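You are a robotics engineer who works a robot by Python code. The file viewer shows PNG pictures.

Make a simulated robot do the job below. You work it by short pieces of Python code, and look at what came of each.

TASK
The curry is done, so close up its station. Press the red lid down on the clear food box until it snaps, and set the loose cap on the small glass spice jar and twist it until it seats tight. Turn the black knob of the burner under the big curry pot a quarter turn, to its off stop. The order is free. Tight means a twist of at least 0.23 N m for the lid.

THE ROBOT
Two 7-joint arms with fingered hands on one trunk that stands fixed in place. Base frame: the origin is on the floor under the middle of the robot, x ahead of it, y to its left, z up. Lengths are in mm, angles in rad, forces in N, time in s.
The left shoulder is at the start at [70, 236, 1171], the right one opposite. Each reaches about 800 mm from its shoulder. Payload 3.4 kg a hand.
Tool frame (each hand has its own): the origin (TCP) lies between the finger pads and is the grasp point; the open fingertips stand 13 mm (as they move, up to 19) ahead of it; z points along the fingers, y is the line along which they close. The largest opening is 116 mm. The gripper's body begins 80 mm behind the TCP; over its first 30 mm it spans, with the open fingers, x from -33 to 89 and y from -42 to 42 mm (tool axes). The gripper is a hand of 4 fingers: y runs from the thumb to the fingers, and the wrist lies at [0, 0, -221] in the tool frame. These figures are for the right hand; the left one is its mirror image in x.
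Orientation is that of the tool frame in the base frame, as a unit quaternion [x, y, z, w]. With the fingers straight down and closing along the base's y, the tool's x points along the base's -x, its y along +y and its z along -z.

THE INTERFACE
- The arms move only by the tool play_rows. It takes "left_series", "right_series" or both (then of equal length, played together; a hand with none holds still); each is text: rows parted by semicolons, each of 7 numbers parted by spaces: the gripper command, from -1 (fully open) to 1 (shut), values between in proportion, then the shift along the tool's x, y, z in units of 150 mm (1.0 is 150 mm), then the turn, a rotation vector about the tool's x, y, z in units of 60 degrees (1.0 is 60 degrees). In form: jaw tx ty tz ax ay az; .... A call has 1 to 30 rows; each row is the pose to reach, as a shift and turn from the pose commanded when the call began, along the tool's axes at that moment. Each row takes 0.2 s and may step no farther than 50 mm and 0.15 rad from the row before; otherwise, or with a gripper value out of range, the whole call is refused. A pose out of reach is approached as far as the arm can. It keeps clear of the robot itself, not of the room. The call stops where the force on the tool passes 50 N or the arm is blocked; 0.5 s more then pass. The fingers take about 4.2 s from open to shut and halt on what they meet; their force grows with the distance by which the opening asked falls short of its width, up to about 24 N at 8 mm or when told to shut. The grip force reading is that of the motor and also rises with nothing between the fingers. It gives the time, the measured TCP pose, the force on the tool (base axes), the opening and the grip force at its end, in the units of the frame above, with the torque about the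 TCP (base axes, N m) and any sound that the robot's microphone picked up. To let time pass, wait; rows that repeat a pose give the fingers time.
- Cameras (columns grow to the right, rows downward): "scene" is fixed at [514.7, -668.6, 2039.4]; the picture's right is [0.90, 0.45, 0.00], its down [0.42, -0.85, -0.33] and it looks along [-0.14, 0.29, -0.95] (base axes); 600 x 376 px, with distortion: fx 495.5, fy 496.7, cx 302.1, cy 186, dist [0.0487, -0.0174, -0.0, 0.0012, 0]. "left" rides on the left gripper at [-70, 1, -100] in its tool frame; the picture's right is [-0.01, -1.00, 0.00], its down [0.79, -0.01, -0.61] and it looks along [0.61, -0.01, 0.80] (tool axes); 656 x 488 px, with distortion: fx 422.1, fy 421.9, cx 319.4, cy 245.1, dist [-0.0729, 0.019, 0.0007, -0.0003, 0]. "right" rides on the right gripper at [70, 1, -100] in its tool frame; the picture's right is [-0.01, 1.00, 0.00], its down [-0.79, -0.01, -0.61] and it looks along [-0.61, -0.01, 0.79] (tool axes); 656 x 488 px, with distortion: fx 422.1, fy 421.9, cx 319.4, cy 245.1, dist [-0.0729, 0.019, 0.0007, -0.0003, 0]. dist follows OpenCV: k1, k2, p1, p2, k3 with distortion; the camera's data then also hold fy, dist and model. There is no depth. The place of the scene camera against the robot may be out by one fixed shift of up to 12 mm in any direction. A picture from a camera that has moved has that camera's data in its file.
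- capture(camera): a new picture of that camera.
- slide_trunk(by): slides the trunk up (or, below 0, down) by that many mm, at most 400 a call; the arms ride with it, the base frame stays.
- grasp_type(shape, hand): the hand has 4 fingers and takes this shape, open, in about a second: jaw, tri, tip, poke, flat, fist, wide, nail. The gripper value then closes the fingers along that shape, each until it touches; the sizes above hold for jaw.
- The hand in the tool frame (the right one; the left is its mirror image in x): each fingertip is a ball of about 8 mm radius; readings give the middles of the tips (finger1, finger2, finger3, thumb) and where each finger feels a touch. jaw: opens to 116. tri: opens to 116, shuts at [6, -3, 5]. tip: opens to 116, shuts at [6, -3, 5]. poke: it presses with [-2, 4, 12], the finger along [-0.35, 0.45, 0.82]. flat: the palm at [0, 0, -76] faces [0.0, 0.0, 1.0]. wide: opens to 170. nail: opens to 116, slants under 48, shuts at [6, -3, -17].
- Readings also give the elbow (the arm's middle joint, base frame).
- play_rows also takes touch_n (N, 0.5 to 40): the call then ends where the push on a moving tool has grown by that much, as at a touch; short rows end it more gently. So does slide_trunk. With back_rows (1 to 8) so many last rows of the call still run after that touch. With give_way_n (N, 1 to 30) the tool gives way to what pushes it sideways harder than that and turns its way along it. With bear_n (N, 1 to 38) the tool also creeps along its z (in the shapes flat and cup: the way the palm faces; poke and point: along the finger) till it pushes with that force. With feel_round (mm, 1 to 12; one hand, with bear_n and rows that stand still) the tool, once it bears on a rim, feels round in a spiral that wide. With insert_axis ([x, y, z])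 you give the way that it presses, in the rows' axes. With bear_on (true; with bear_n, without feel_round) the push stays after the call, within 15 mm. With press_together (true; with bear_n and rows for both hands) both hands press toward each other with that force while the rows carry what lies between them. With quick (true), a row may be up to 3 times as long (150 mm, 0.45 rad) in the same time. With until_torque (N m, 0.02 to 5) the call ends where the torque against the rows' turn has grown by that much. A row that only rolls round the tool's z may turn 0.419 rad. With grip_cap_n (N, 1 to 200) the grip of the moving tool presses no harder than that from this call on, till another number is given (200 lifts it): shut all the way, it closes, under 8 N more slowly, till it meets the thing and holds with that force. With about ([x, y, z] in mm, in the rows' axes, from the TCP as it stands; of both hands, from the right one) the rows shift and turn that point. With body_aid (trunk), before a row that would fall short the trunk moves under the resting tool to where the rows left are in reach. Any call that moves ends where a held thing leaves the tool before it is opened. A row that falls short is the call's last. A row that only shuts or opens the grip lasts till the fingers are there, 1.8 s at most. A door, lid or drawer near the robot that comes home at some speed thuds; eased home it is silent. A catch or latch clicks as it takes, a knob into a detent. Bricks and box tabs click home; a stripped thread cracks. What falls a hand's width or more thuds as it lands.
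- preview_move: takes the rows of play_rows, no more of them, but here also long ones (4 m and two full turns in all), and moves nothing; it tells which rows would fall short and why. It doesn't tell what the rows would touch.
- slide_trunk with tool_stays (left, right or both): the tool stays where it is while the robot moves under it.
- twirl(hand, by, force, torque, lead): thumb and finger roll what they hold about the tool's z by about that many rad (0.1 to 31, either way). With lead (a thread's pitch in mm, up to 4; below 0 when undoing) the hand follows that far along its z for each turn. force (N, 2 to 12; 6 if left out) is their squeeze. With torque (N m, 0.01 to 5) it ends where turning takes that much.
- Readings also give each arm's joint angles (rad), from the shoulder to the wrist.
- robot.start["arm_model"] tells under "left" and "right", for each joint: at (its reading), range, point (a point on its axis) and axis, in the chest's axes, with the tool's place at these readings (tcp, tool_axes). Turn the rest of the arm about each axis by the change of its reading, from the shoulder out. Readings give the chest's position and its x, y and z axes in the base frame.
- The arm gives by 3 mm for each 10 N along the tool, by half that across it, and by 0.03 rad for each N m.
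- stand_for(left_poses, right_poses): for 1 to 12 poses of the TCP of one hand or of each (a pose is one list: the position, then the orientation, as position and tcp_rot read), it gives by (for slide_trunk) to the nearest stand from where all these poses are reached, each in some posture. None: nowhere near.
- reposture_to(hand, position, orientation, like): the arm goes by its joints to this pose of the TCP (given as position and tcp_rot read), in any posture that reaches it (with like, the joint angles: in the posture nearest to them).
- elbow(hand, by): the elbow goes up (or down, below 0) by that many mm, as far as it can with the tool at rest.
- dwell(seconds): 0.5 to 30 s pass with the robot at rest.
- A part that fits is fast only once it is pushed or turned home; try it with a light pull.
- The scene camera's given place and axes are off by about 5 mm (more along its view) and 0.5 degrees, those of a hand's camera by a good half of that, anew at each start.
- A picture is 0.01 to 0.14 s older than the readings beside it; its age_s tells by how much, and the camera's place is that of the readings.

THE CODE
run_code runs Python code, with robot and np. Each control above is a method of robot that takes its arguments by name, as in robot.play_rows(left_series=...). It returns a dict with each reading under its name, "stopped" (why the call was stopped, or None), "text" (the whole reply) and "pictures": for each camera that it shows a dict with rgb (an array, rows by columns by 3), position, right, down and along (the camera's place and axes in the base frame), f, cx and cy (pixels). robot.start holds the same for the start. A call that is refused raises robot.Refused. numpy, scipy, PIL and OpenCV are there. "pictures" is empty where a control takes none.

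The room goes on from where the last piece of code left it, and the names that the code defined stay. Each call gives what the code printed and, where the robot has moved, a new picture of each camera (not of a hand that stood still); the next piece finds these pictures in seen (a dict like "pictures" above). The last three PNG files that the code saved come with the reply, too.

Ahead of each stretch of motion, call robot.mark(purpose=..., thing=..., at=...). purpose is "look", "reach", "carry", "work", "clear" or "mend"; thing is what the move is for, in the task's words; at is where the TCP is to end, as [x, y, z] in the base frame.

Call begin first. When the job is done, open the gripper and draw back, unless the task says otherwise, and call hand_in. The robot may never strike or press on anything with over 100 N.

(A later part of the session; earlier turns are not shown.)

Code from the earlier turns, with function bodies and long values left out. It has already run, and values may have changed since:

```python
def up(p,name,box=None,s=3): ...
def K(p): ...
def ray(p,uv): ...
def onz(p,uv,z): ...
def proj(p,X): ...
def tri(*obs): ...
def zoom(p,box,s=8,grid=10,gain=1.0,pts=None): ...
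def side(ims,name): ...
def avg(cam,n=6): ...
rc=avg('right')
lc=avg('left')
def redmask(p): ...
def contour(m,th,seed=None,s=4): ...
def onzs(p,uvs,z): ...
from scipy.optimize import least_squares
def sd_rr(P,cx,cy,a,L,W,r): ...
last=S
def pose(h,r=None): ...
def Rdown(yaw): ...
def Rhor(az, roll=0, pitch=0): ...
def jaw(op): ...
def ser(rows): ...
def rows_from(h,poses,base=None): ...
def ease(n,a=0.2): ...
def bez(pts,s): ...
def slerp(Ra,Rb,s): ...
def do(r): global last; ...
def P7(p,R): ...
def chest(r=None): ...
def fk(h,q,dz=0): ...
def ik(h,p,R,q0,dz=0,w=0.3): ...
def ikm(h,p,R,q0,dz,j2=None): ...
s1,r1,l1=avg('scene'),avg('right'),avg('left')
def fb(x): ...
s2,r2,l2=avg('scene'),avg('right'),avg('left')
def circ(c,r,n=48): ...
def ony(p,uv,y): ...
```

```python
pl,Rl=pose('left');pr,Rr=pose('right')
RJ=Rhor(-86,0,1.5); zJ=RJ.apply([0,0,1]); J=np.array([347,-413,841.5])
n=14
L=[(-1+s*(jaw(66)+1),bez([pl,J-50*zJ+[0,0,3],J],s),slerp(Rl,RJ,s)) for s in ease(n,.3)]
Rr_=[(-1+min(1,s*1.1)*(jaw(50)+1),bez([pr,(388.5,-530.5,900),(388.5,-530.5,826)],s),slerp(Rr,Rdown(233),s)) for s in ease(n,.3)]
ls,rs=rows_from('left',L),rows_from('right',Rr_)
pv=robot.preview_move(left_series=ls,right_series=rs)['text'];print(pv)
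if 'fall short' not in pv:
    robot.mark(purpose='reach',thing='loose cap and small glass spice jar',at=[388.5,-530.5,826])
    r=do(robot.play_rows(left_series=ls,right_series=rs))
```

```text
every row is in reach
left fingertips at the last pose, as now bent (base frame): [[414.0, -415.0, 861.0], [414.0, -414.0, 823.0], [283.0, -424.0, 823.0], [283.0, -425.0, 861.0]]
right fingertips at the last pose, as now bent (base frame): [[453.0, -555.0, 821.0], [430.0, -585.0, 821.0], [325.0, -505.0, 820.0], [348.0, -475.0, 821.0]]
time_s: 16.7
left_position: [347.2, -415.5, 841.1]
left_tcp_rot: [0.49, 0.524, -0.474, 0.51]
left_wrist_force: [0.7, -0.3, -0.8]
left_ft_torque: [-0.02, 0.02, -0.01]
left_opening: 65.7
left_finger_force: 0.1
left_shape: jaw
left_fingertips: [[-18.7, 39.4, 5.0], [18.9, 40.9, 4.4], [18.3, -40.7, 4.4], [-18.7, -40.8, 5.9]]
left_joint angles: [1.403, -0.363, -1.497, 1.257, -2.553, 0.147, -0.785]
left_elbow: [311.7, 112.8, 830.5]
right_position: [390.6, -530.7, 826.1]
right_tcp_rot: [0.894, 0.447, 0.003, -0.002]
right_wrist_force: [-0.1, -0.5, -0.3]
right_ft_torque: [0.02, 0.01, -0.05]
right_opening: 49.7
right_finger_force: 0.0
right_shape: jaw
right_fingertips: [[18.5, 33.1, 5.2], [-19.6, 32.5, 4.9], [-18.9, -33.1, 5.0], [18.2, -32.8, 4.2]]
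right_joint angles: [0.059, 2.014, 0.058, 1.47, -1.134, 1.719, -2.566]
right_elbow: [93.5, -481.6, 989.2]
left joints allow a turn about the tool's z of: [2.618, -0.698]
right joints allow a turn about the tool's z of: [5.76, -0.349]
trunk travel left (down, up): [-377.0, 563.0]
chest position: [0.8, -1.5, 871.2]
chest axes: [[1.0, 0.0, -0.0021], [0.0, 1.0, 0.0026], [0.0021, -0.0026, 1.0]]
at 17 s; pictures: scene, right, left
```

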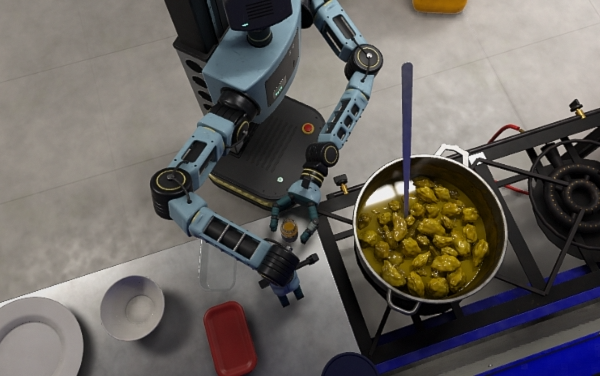

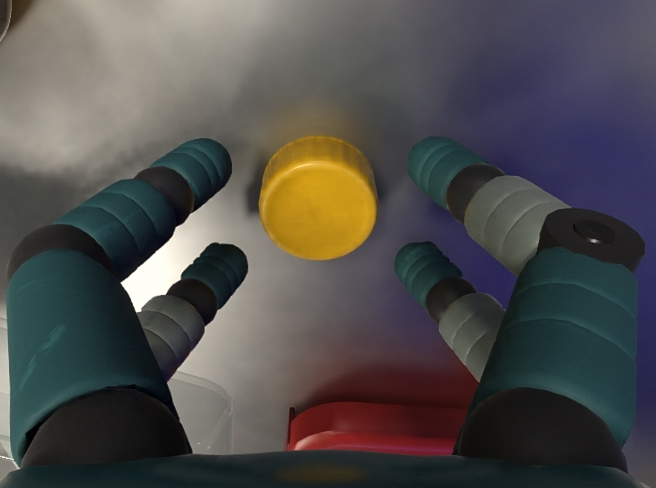

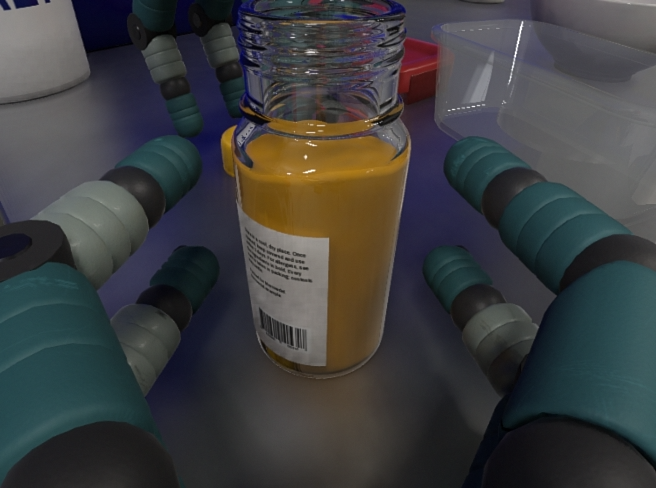

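```python
r3,l3=avg('right'),avg('left')
st3=dict(last)
def tipw(h,r=None):
    r=r or last;p,R=pose(h,r); return p+R.apply(np.array(r[h+'_fingertips']))
def sph(p,c,r=8,n=40):
    d=c-p['position'];D=np.linalg.norm(d);d/=D;a=np.cross(d,p['right']);a/=np.linalg.norm(a);b=np.cross(d,a)
    t=np.linspace(0,2*np.pi,n,endpoint=False);return proj(p,c+r*(np.outer(np.cos(t),a)+np.outer(np.sin(t),b)))
pts=np.vstack([sph(r3,c) for c in tipw('right')]+[proj(r3,circ((388.5,-530.5,817),19)),proj(r3,circ((388.5,-530.5,800),19))])
zoom(r3,(150,115,490,305),5,pts=pts,gain=1.3).save('a.png')
pts=np.vstack([sph(l3,c) for c in list(tipw('left'))+list(tipw('right'))]+[proj(l3,circ((347,-414,899),16.8)),proj(l3,circ((347,-414,802),22)),proj(l3,circ((347,-414,865),22))])
zoom(l3,(130,0,520,390),3,pts=pts,gain=1.6,grid=20).save('b.png')
print(tri((r3,(318,210)),(r1,(312.5,75)),(rc,(198,39))))
```

```text
(array([ 391. , -528.9,  820.5]), [1.2, 2.5, 1.5])
at 17 s; pictures: a.png, b.png
```

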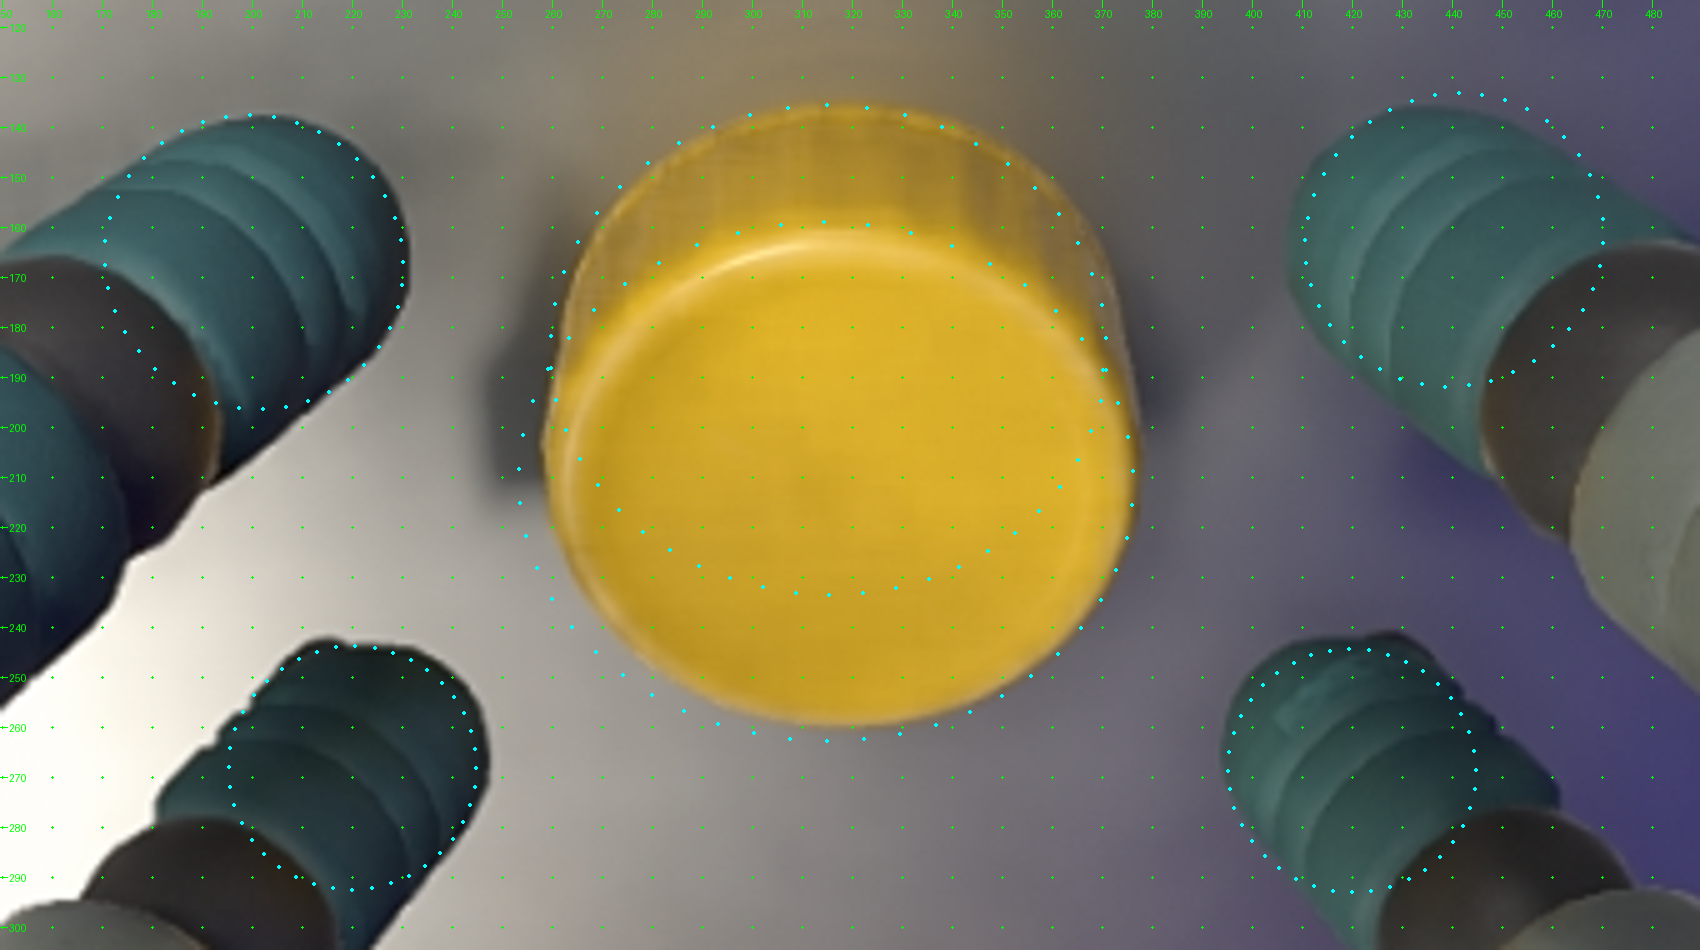

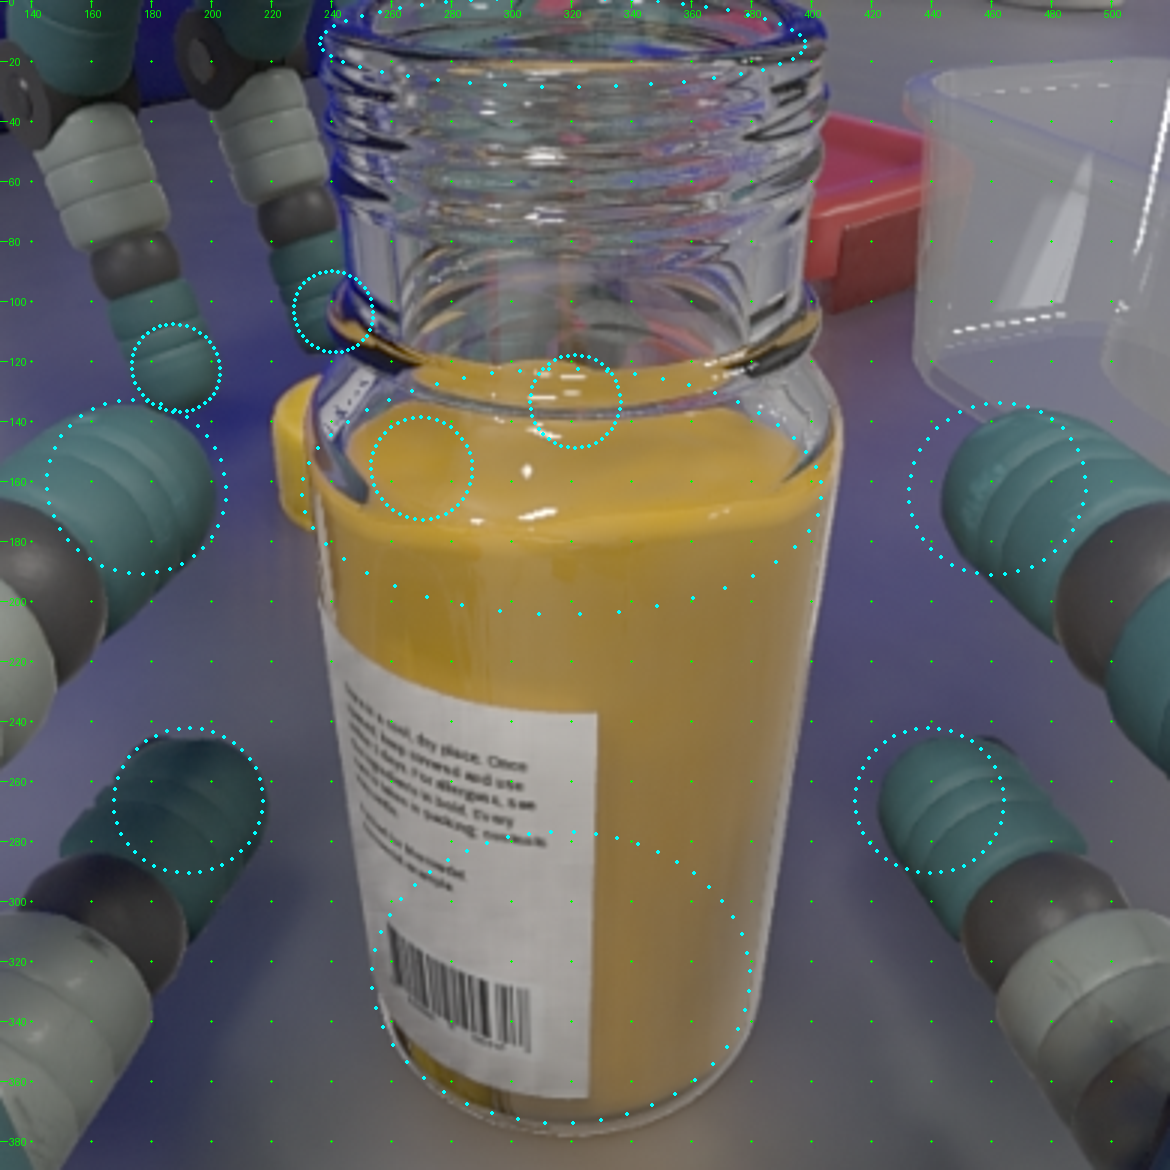

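```python
pl,Rl=pose('left');pr,Rr=pose('right')
tL=pl-3*Rl.apply([0,0,1]); tR=np.array([389.3,-531,815.7])
L=[(jaw(66-12*s),bez([pl,tL],s),Rl) for s in (.35,.75,1)]+[(1,tL,Rl)]*2
Rr_=[(jaw(50-12*s),bez([pr,tR],s),slerp(Rr,Rdown(233),s)) for s in (.35,.75,1)]+[(1,tR,Rdown(233))]*2
robot.mark(purpose='reach',thing='loose cap and small glass spice jar',at=tR.tolist())
r=do(robot.play_rows(left_series=rows_from('left',L),right_series=rows_from('right',Rr_)))
```

```text
time_s: 19.1
left_position: [348.5, -413.5, 842.6]
left_tcp_rot: [0.49, 0.524, -0.475, 0.51]
left_wrist_force: [-1.4, -2.4, 2.2]
left_mean force: [-0.78, -1.68, 1.22]
left_ft_torque: [-0.04, 0.04, -0.01]
left_opening: 36.3
left_finger_force: 23.9
left_shape: jaw
left_fingertips: [[-18.7, 25.3, 4.4], [18.8, 26.2, 3.7], [19.3, -25.4, 4.1], [-19.2, -24.7, 4.5]]
left_touch: [[-19.2, 20.8, 1.4], [19.1, 21.0, 3.4], [19.1, -20.6, 3.2], [-18.4, -19.5, 2.3]]
left_joint angles: [1.405, -0.356, -1.497, 1.262, -2.552, 0.145, -0.785]
left_elbow: [313.0, 115.6, 833.1]
right_position: [387.4, -530.0, 814.9]
right_tcp_rot: [0.896, 0.443, -0.003, 0.002]
right_wrist_force: [0.1, -0.6, 0.6]
right_mean force: [0.13, 0.18, 0.2]
right_ft_torque: [0.01, -0.02, 0.0]
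right_opening: 19.9
right_finger_force: 16.6
right_shape: jaw
right_fingertips: [[19.3, 15.6, 4.2], [-18.4, 14.3, 3.1], [-18.8, -15.0, 2.8], [18.0, -14.7, 3.0]]
right_touch: [[14.0, 13.3, 4.1], [-15.0, 12.0, 3.4], [-13.4, -12.8, 3.1], [15.1, -11.0, 2.7]]
right_joint angles: [0.087, 1.995, 0.023, 1.506, -1.161, 1.705, -2.541]
right_elbow: [89.1, -486.3, 986.5]
left joints allow a turn about the tool's z of: [2.618, -0.698]
right joints allow a turn about the tool's z of: [5.76, -0.524]
trunk travel left (down, up): [-377.0, 563.0]
chest position: [0.7, -1.6, 871.2]
chest axes: [[1.0, 0.0, -0.0019], [0.0001, 1.0, 0.0028], [0.0019, -0.0028, 1.0]]
at 19 s; pictures: scene, right, left
```

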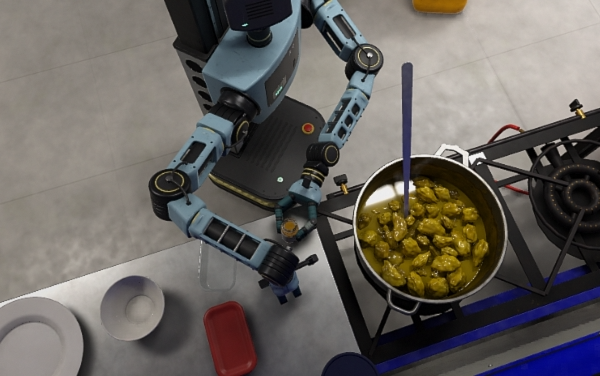

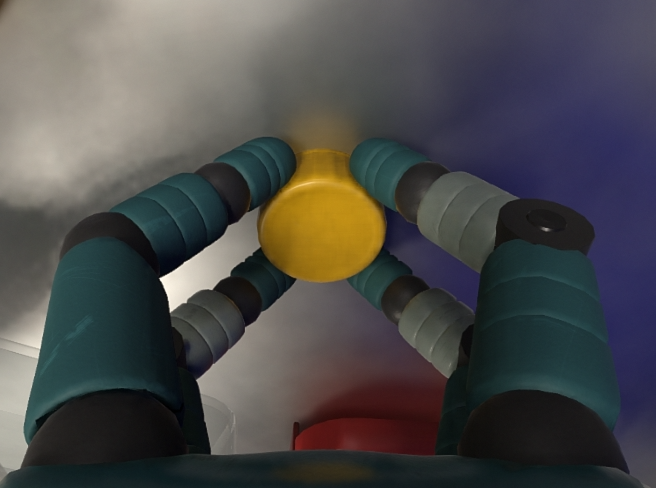

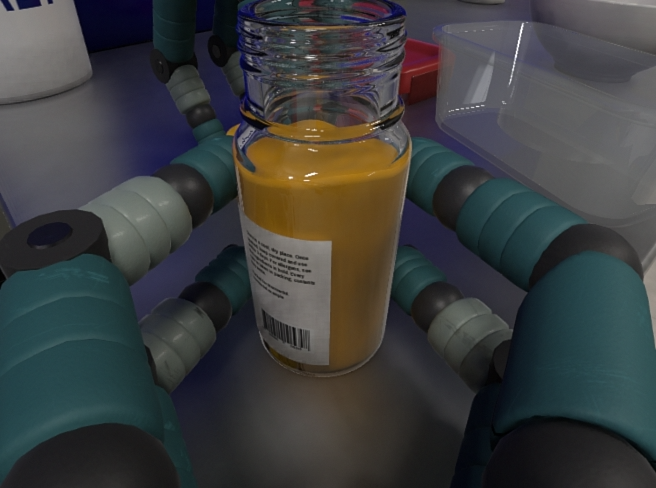

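```python
pr,Rr=pose('right')
tR=(347.5,-414.7,950)
Rr_=[(1,bez([pr,pr+[0,0,125],(362,-460,965),tR],s),slerp(Rr,Rdown(255),s)) for s in ease(12,.3)]
rs=rows_from('right',Rr_)
pv=robot.preview_move(right_series=rs)['text'];print(pv)
if 'fall short' not in pv:
    robot.mark(purpose='carry',thing='loose cap',at=list(tR))
    r=do(robot.play_rows(right_series=rs))
    r4,l4=avg('right'),avg('left')
    p,R=pose('right')
    pts=np.vstack([proj(r4,circ((347.5,-414.5,899),16.8)),proj(r4,circ((347.5,-414.5,802),22)),proj(r4,circ(p+[0,0,2],18.7))]+[sph(r4,c) for c in tipw('left')])
    zoom(r4,(200,10,440,295),4,pts=pts,gain=1.3,grid=20).save('a.png')
```

```text
every row is in reach
right fingertips at the last pose, as now bent (base frame): [[368.0, -401.0, 947.0], [357.0, -438.0, 947.0], [328.0, -430.0, 947.0], [338.0, -393.0, 947.0]]
time_s: 22.3
left_position: [348.7, -413.2, 842.6]
left_tcp_rot: [0.491, 0.523, -0.475, 0.509]
left_wrist_force: [0.3, -1.2, 1.6]
left_ft_torque: [-0.03, -0.01, -0.03]
left_opening: 36.3
left_finger_force: 24.0
left_shape: jaw
left_fingertips: [[-18.7, 25.3, 4.4], [18.8, 26.2, 3.7], [19.3, -25.4, 4.1], [-19.2, -24.7, 4.5]]
left_touch: [[-18.7, 21.1, 2.1], [18.9, 21.2, 3.2], [18.4, -21.2, 3.2], [-18.7, -20.1, 3.2]]
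left_joint angles: [1.407, -0.356, -1.499, 1.26, -2.55, 0.145, -0.785]
left_elbow: [313.0, 115.6, 833.1]
right_position: [345.3, -414.5, 949.2]
right_tcp_rot: [0.792, 0.61, 0.004, 0.001]
right_wrist_force: [0.2, -0.2, 0.4]
right_ft_torque: [-0.01, 0.02, 0.01]
right_opening: 19.3
right_finger_force: 16.8
right_shape: jaw
right_fingertips: [[19.3, 15.6, 4.2], [-18.4, 14.3, 3.1], [-18.8, -15.0, 2.8], [18.2, -14.8, 4.2]]
right_touch: [[14.5, 13.2, 3.5], [-15.3, 12.5, 2.6], [-14.2, -12.3, 3.0], [16.0, -10.6, 4.2]]
right_joint angles: [0.157, 2.19, 0.321, 1.607, -0.885, 1.953, -2.653]
right_elbow: [69.8, -455.2, 1039.0]
right joints allow a turn about the tool's z of: [5.934, -0.349]
trunk travel left (down, up): [-377.0, 563.0]
chest position: [0.6, -1.2, 871.2]
chest axes: [[1.0, 0.0, -0.0018], [0.0, 1.0, 0.0023], [0.0018, -0.0023, 1.0]]
at 22 s; pictures: scene, right, a.png
```

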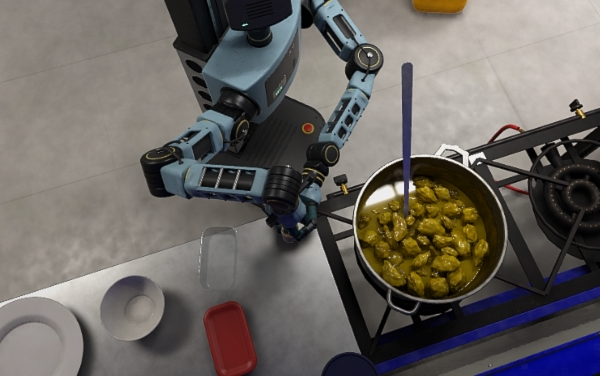

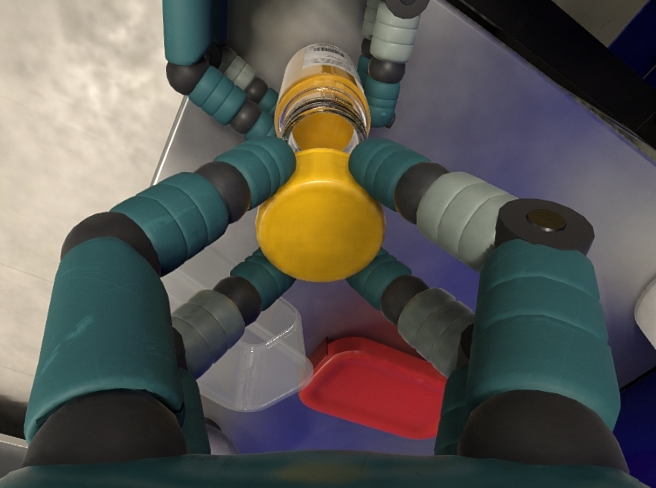

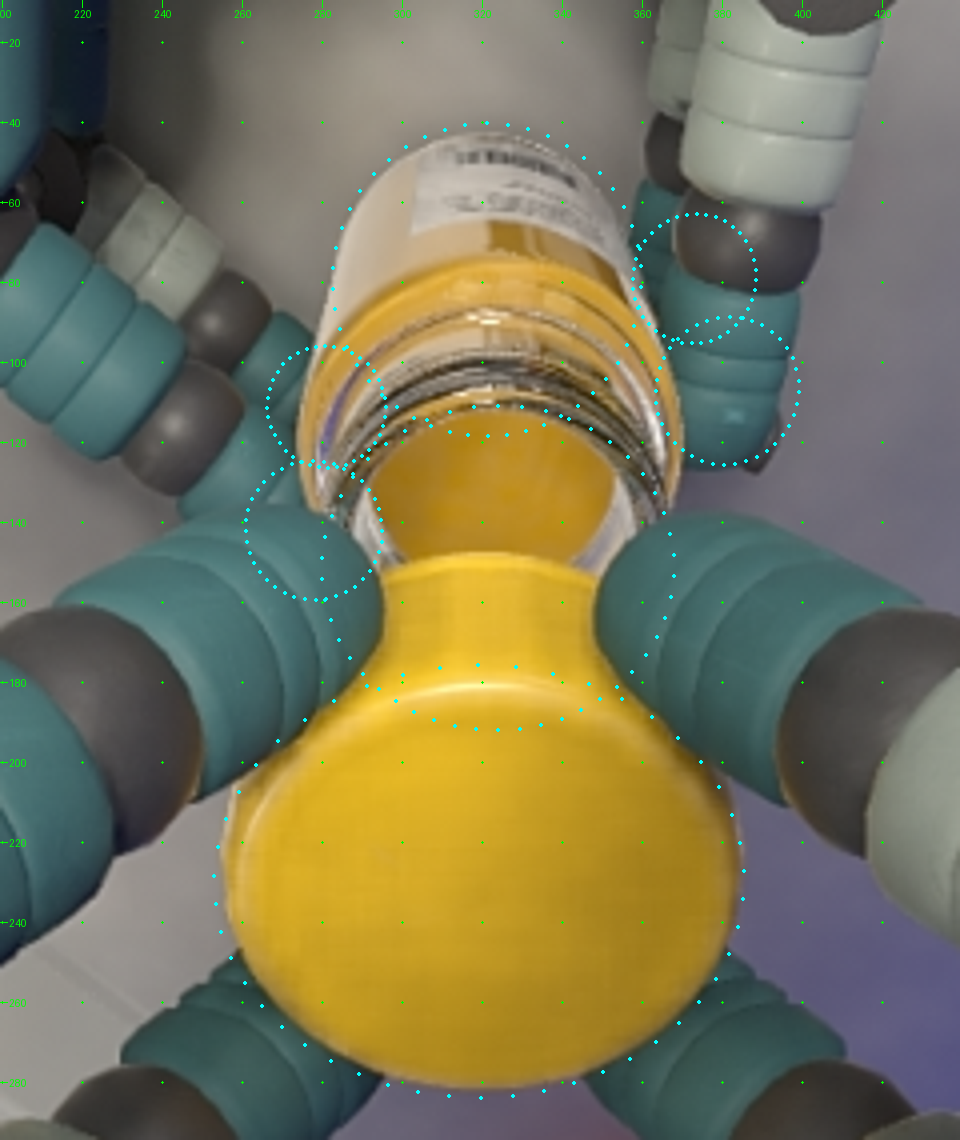

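```python
pr,Rr=pose('right')
tx=np.array([347.6,-413.9])
zs=[944,939,934,929,924,920,917,914.5,912,910,908,906,904,902,900]
Rr_=[(1,np.r_[bez([pr[:2],tx],min(1,(i+1)/4)),z],slerp(Rr,Rdown(255),min(1,(i+1)/4))) for i,z in enumerate(zs)]
robot.mark(purpose='carry',thing='loose cap',at=[347.6,-413.9,904])
r=do(robot.play_rows(right_series=rows_from('right',Rr_),touch_n=3))
r5,l5=avg('right'),avg('left')
zoom(l5,(170,0,470,200),4,gain=1.6,grid=20).save('a.png')
```

```text
time_s: 25.2
left_position: [348.8, -413.2, 842.5]
left_tcp_rot: [0.49, 0.524, -0.474, 0.51]
left_wrist_force: [0.6, -0.7, 1.5]
left_ft_torque: [-0.02, 0.0, 0.01]
left_opening: 36.5
left_finger_force: 24.2
left_shape: jaw
left_fingertips: [[-18.7, 25.3, 4.4], [19.2, 23.9, 3.6], [19.3, -25.4, 4.1], [-19.2, -24.7, 4.5]]
left_touch: [[-18.9, 21.2, 2.2], [18.7, 21.4, 3.2], [19.3, -21.1, 3.9], [-19.7, -20.0, 3.0]]
left_joint angles: [1.408, -0.356, -1.499, 1.26, -2.55, 0.145, -0.785]
left_elbow: [313.0, 115.6, 833.1]
right_position: [348.9, -414.2, 913.2]
right_tcp_rot: [0.795, 0.607, 0.0, 0.0]
right_wrist_force: [0.8, 0.8, -0.2]
right_ft_torque: [-0.01, -0.02, 0.0]
right_opening: 19.9
right_finger_force: 21.1
right_shape: jaw
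right_fingertips: [[18.8, 15.1, 3.0], [-18.4, 14.3, 3.1], [-18.8, -15.0, 2.8], [19.3, -15.2, 3.4]]
right_touch: [[14.8, 13.1, 2.5], [-15.2, 11.5, 3.2], [-15.6, -11.9, 2.9], [16.0, -11.1, 3.0]]
right_joint angles: [0.187, 2.117, 0.267, 1.714, -0.935, 1.901, -2.601]
right_elbow: [68.3, -466.7, 1023.3]
right joints allow a turn about the tool's z of: [5.76, -0.349]
trunk travel left (down, up): [-378.0, 562.0]
chest position: [0.6, -1.2, 871.2]
chest axes: [[1.0, 0.0, -0.0019], [0.0, 1.0, 0.0023], [0.0019, -0.0023, 1.0]]
stopped in row 12 (right hand): the force on the tool changed by as much as was asked; the commanded pose now lies on the row's line, as far along as the tool got
at 25 s; pictures: scene, right, a.png
```

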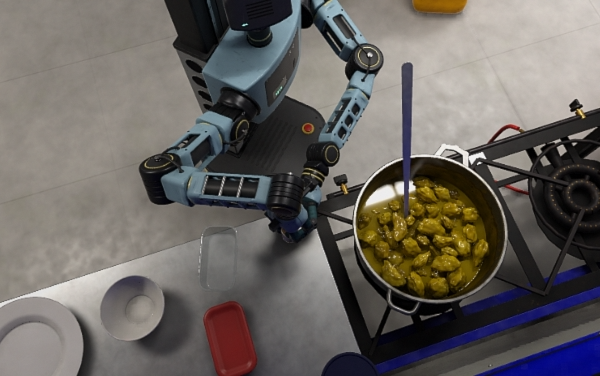

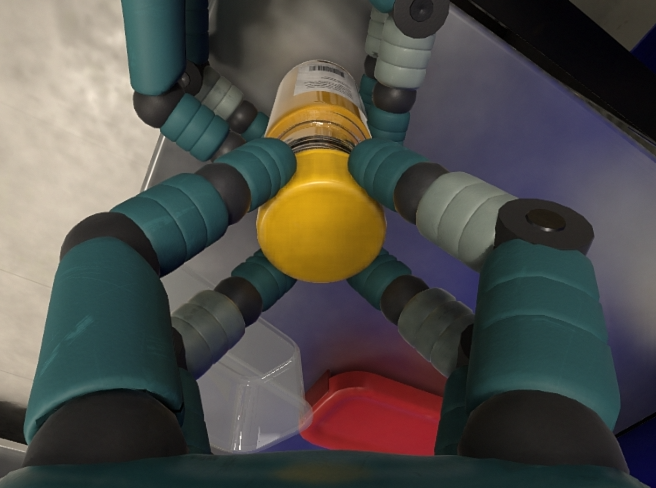

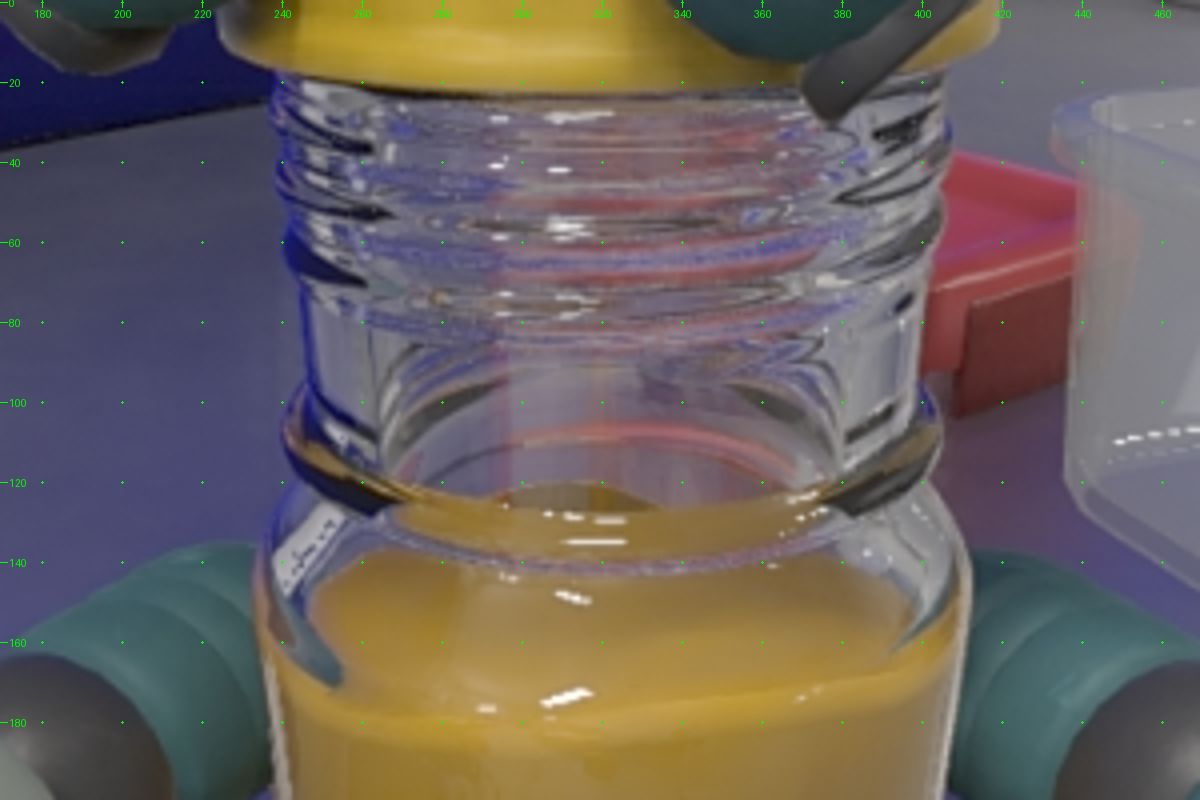

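```python
p,R=pose('right')
for nm,c in (('a',(347.8,-413.6)),):
    pts=np.vstack([proj(r5,circ((*c,877),18.3)),proj(r5,circ((*c,802),22)),proj(r5,circ(p+[0,0,-14.5],19))])
    pts4=np.vstack([proj(r4,circ((*c,877),18.3)),proj(r4,circ((*c,802),22)),proj(r4,circ((*c,899),16.8))])
    side([zoom(r5,(250,40,390,200),6,pts=pts,gain=1.1,grid=10),zoom(r4,(250,30,390,190),6,pts=pts4,gain=1.1,grid=10)],'a.png')
    pts=np.vstack([proj(l5,circ((*c,877),18.3)),proj(l5,circ((*c,802),22)),proj(l5,circ(p+[0,0,-14.5],19))])
    zoom(l5,(190,0,450,390),3,pts=pts,gain=1.5,grid=20).save('b.png')
```

```text
at 25 s; pictures: a.png, b.png
```

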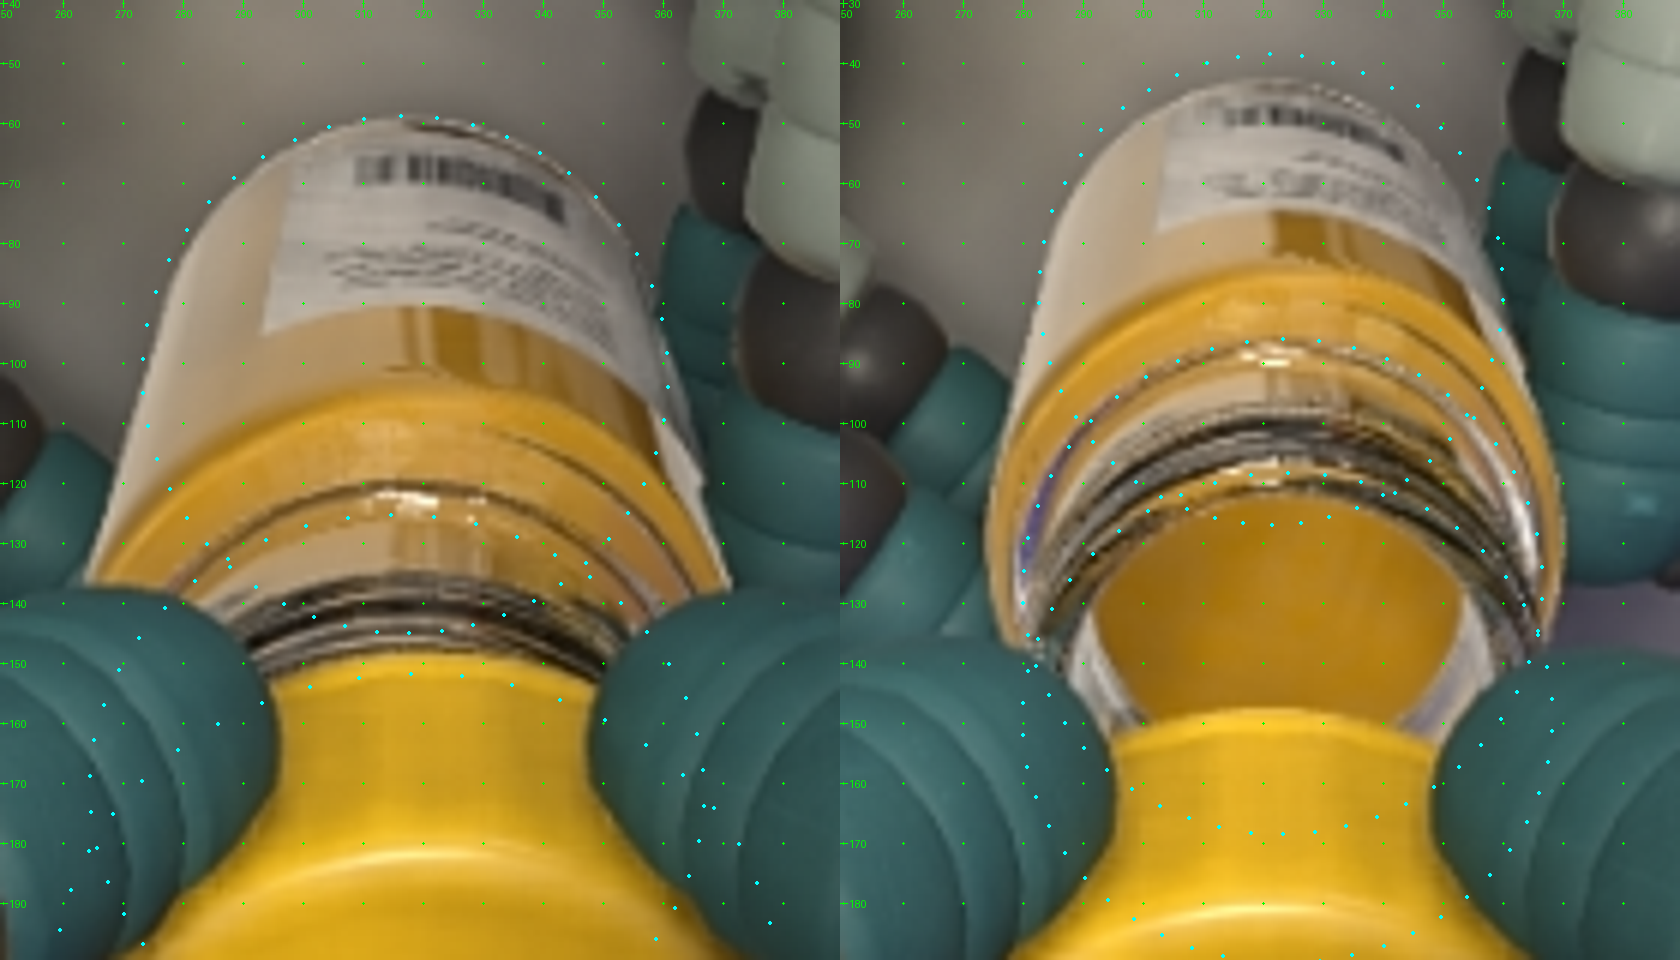

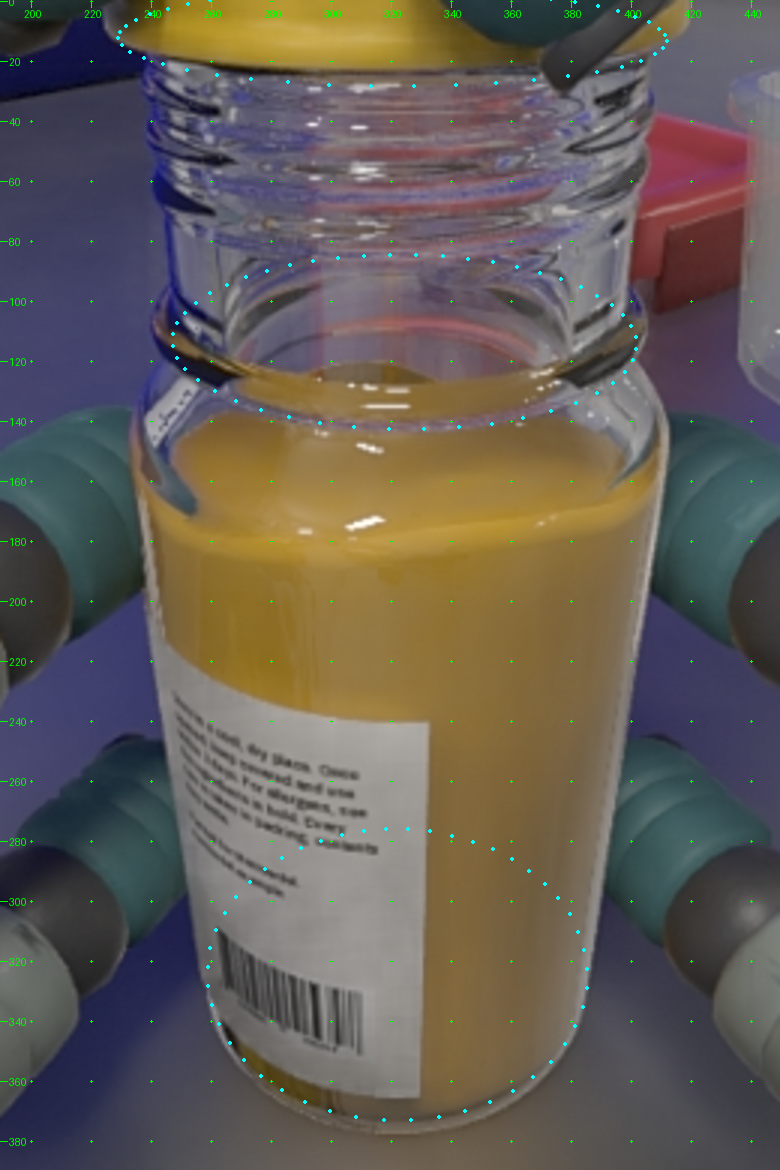

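```python
pr,Rr=pose('right')
robot.mark(purpose='carry',thing='loose cap',at=[348.5,-413.6,908])
r=do(robot.play_rows(right_series=rows_from('right',[(1,pr+[0,0.6,0],Rr)]*5),bear_n=5))
l6=avg('left');zoom(l6,(170,0,470,200),4,gain=1.6,grid=20).save('a.png')
```

```text
time_s: 26.8
left_position: [348.7, -413.0, 842.6]
left_tcp_rot: [0.491, 0.524, -0.474, 0.51]
left_wrist_force: [0.4, -1.3, 0.1]
left_mean force: [0.1, -0.37, 0.52]
left_ft_torque: [-0.02, -0.05, -0.01]
left_opening: 36.5
left_finger_force: 23.6
left_shape: jaw
left_fingertips: [[-18.7, 25.3, 4.4], [19.2, 23.9, 3.6], [19.3, -25.4, 4.1], [-19.2, -24.7, 4.5]]
left_touch: [[-19.1, 20.6, 2.3], [19.2, 21.0, 3.2], [18.8, -21.3, 3.9], [-18.5, -20.4, 2.9]]
left_joint angles: [1.407, -0.356, -1.501, 1.26, -2.55, 0.143, -0.785]
left_elbow: [313.0, 115.6, 833.1]
right_position: [348.5, -413.7, 912.7]
right_tcp_rot: [0.794, 0.607, 0.0, 0.0]
right_wrist_force: [-0.5, 0.5, 4.4]
right_mean force: [0.51, -0.68, 4.41]
right_ft_torque: [0.01, -0.02, 0.01]
right_opening: 19.9
right_finger_force: 23.9
right_shape: jaw
right_fingertips: [[18.8, 15.1, 3.0], [-18.4, 14.3, 3.1], [-18.8, -15.0, 2.8], [19.7, -13.9, 3.3]]
right_touch: [[14.8, 12.3, 2.8], [-15.1, 11.1, 2.6], [-14.6, -12.7, 3.7], [15.7, -11.5, 3.2]]
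right_joint angles: [0.19, 2.114, 0.265, 1.717, -0.937, 1.899, -2.599]
right_elbow: [68.3, -466.0, 1023.7]
right joints allow a turn about the tool's z of: [5.76, -0.349]
trunk travel left (down, up): [-378.0, 562.0]
chest position: [0.4, -1.0, 871.2]
chest axes: [[1.0, 0.0, -0.0016], [0.0, 1.0, 0.002], [0.0016, -0.002, 1.0]]
at 27 s; pictures: scene, a.png
```

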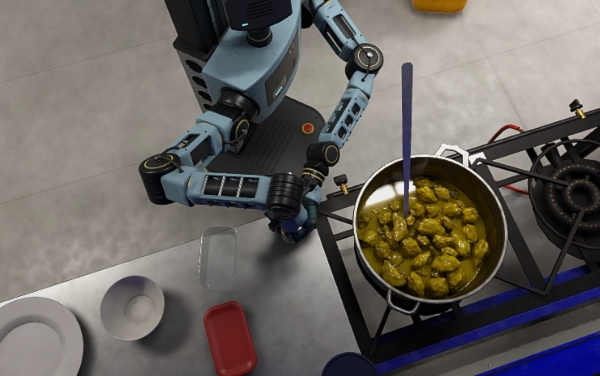

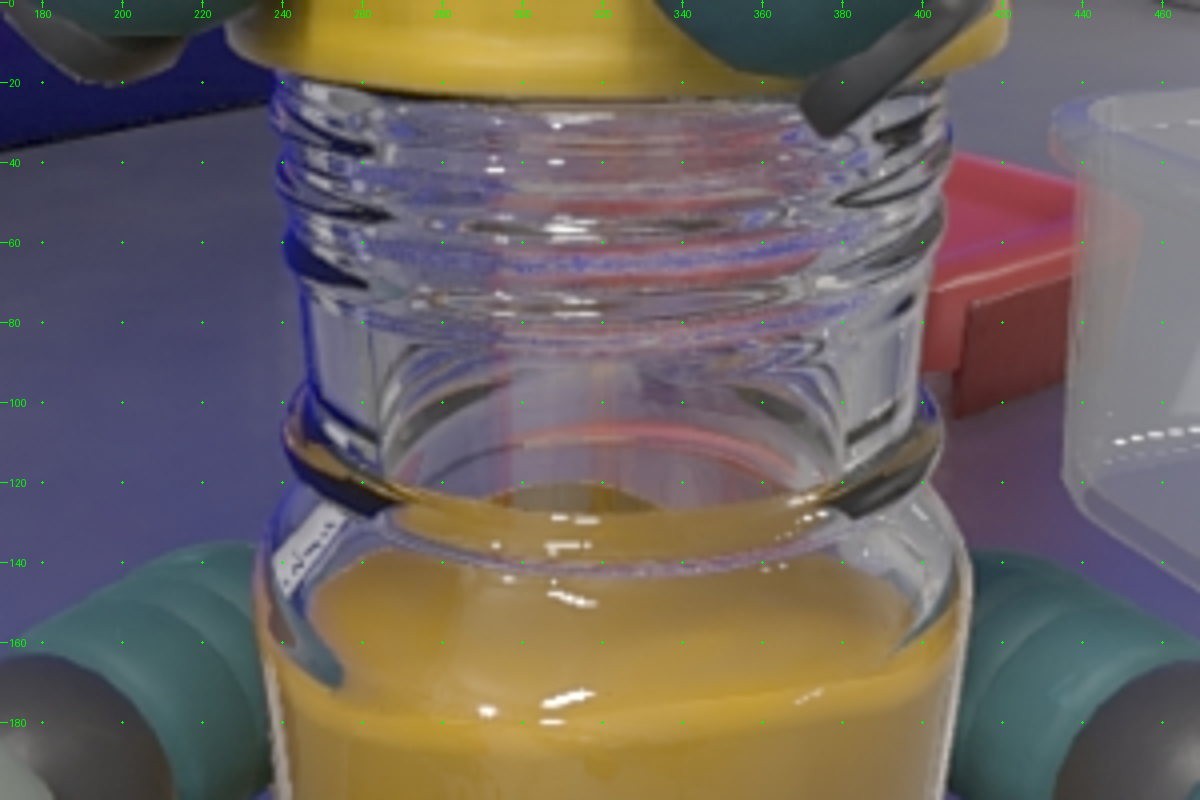

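```python
r6=avg('right')
zoom(r6,(265,100,375,190),10,gain=1.0).save('a.png')
zoom(l6,(215,0,430,150),8,gain=1.6).save('b.png')
```

```text
at 27 s; pictures: a.png, b.png
```

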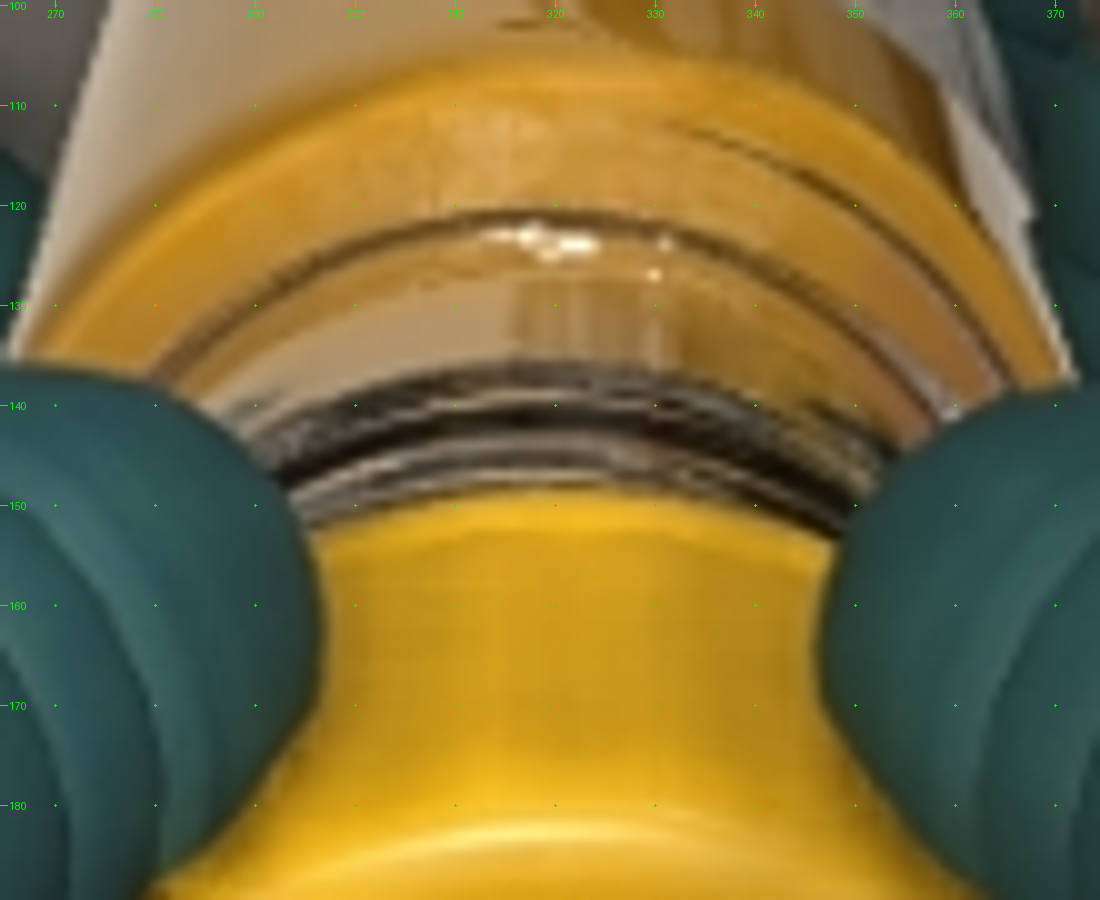

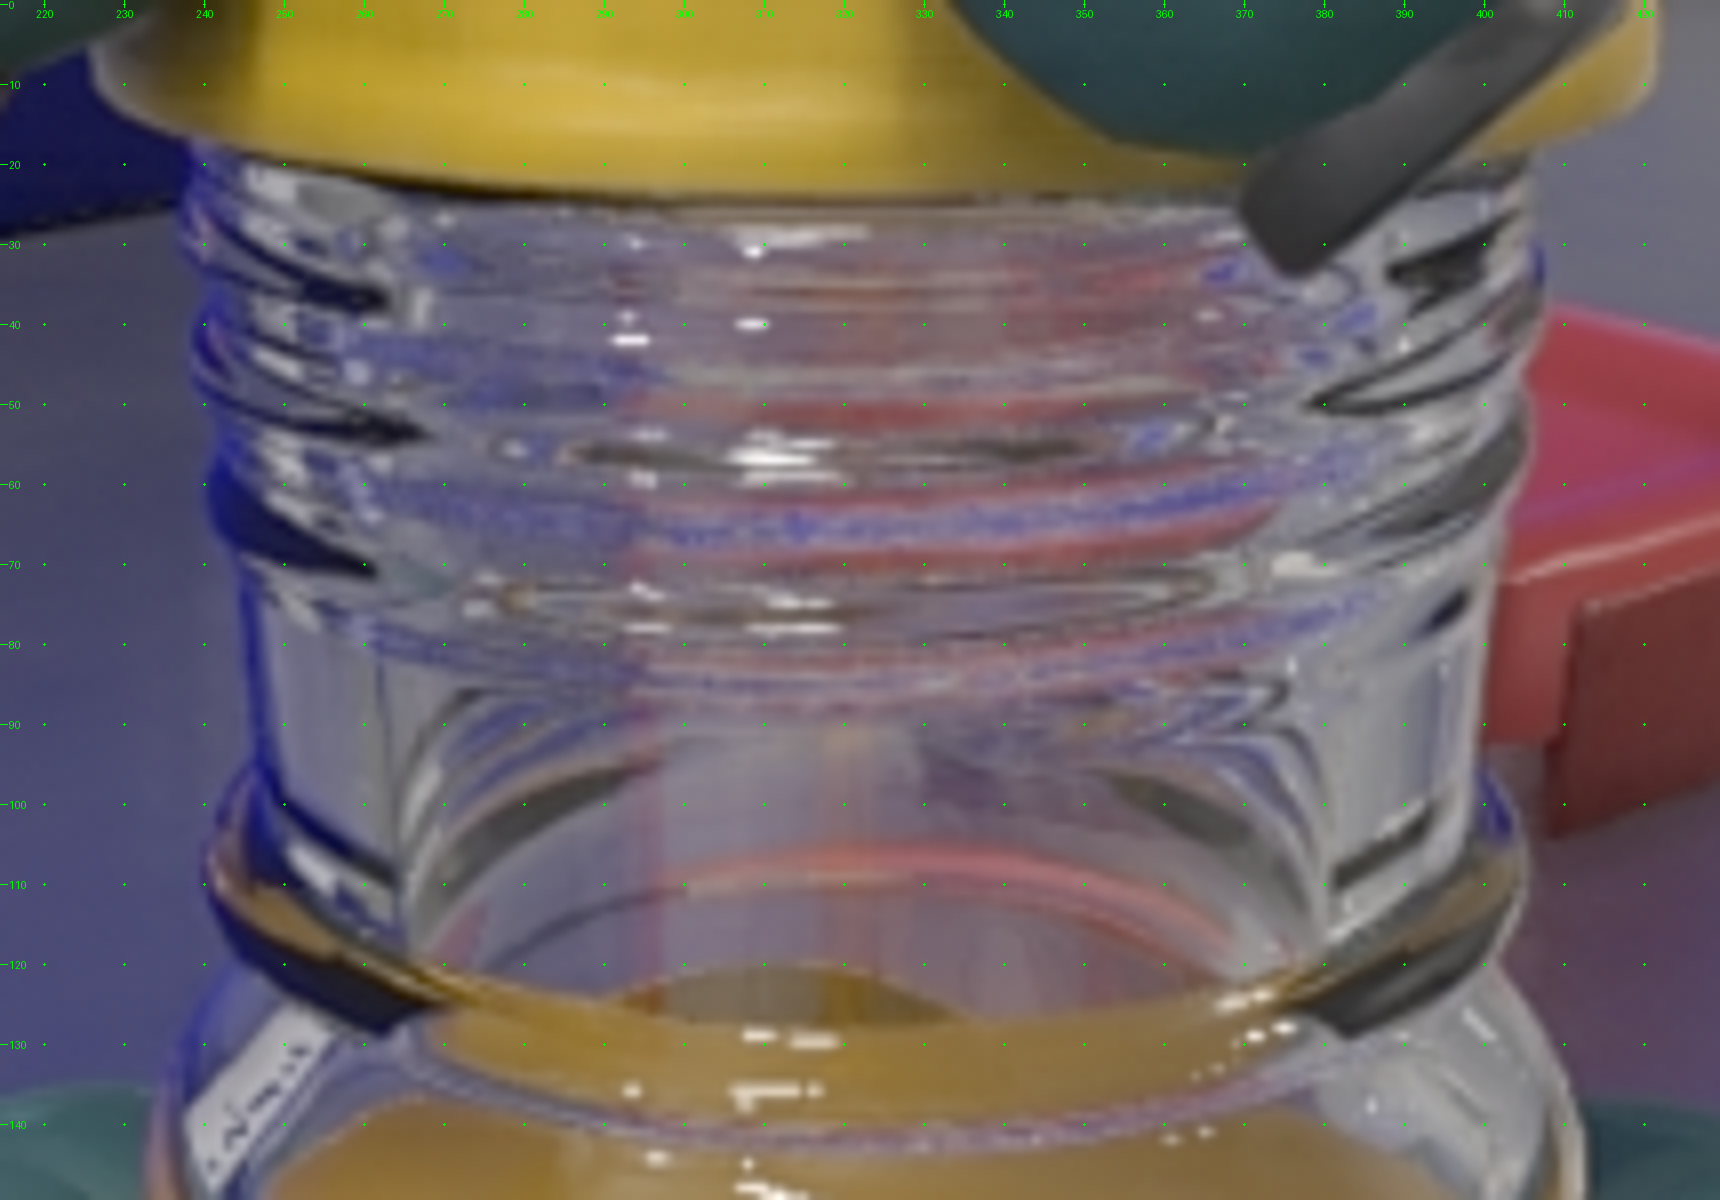

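```python
def fitc(Lsides,Rpts,x0):
    def f(x):
        uv=proj(l6,circ(x[:3],x[3],720)); i,j=uv[:,0].argmin(),uv[:,0].argmax()
        e=[uv[i,0]-Lsides[0],uv[j,0]-Lsides[1],(uv[:,1].min()+uv[:,1].max())/2-Lsides[2]]
        Q=onzs(r6,Rpts,x[2]); return np.r_[np.array(e)/4.5,np.linalg.norm(Q[:,:2]-x[:2],axis=1)-x[3]]
    s=least_squares(f,x0,diff_step=1e-5);return s.x.round(2),s.fun.round(2)
print('cap',fitc((226,421.5,8),[(296,152.8),(308,149.5),(320,148.3),(334,149.7),(347,153.6)],[348,-414,899,19.5]))
print('bead',fitc((239.7,405.5,108),[(280,135.7),(290,127.8),(300,123.2),(317,120.3),(335,123.3),(350,131.5),(358,139)],[348,-414,877,19]))
print('thread',fitc((240,405.5,56),[(290,142.3),(300,138),(318,135.3),(335,137.5),(350,143)],[348,-414,888,17]))
print(r6['position'],l6['position'])
```

```text
cap (array([ 348.43, -414.44,  900.32,   20.36]), array([-0.12, -0.05,  0.04, -0.22, -0.05,  0.09,  0.13,  0.14]))
bead (array([ 348.26, -413.01,  879.5 ,   19.24]), array([ 0.21, -0.1 , -0.04, -0.36, -0.04,  0.14,  0.29,  0.17, -0.15, -0.35]))
thread (array([ 348.57, -411.82,  891.18,   18.01]), array([-0.41, -0.11,  0.12, -0.24, -0.12, -0.  ,  0.15,  0.54]))
[ 368.1 -345.8 1012.8] [ 342.6 -315.2  915.7]
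at 27 s; pictures: none, as the robot has not moved
```

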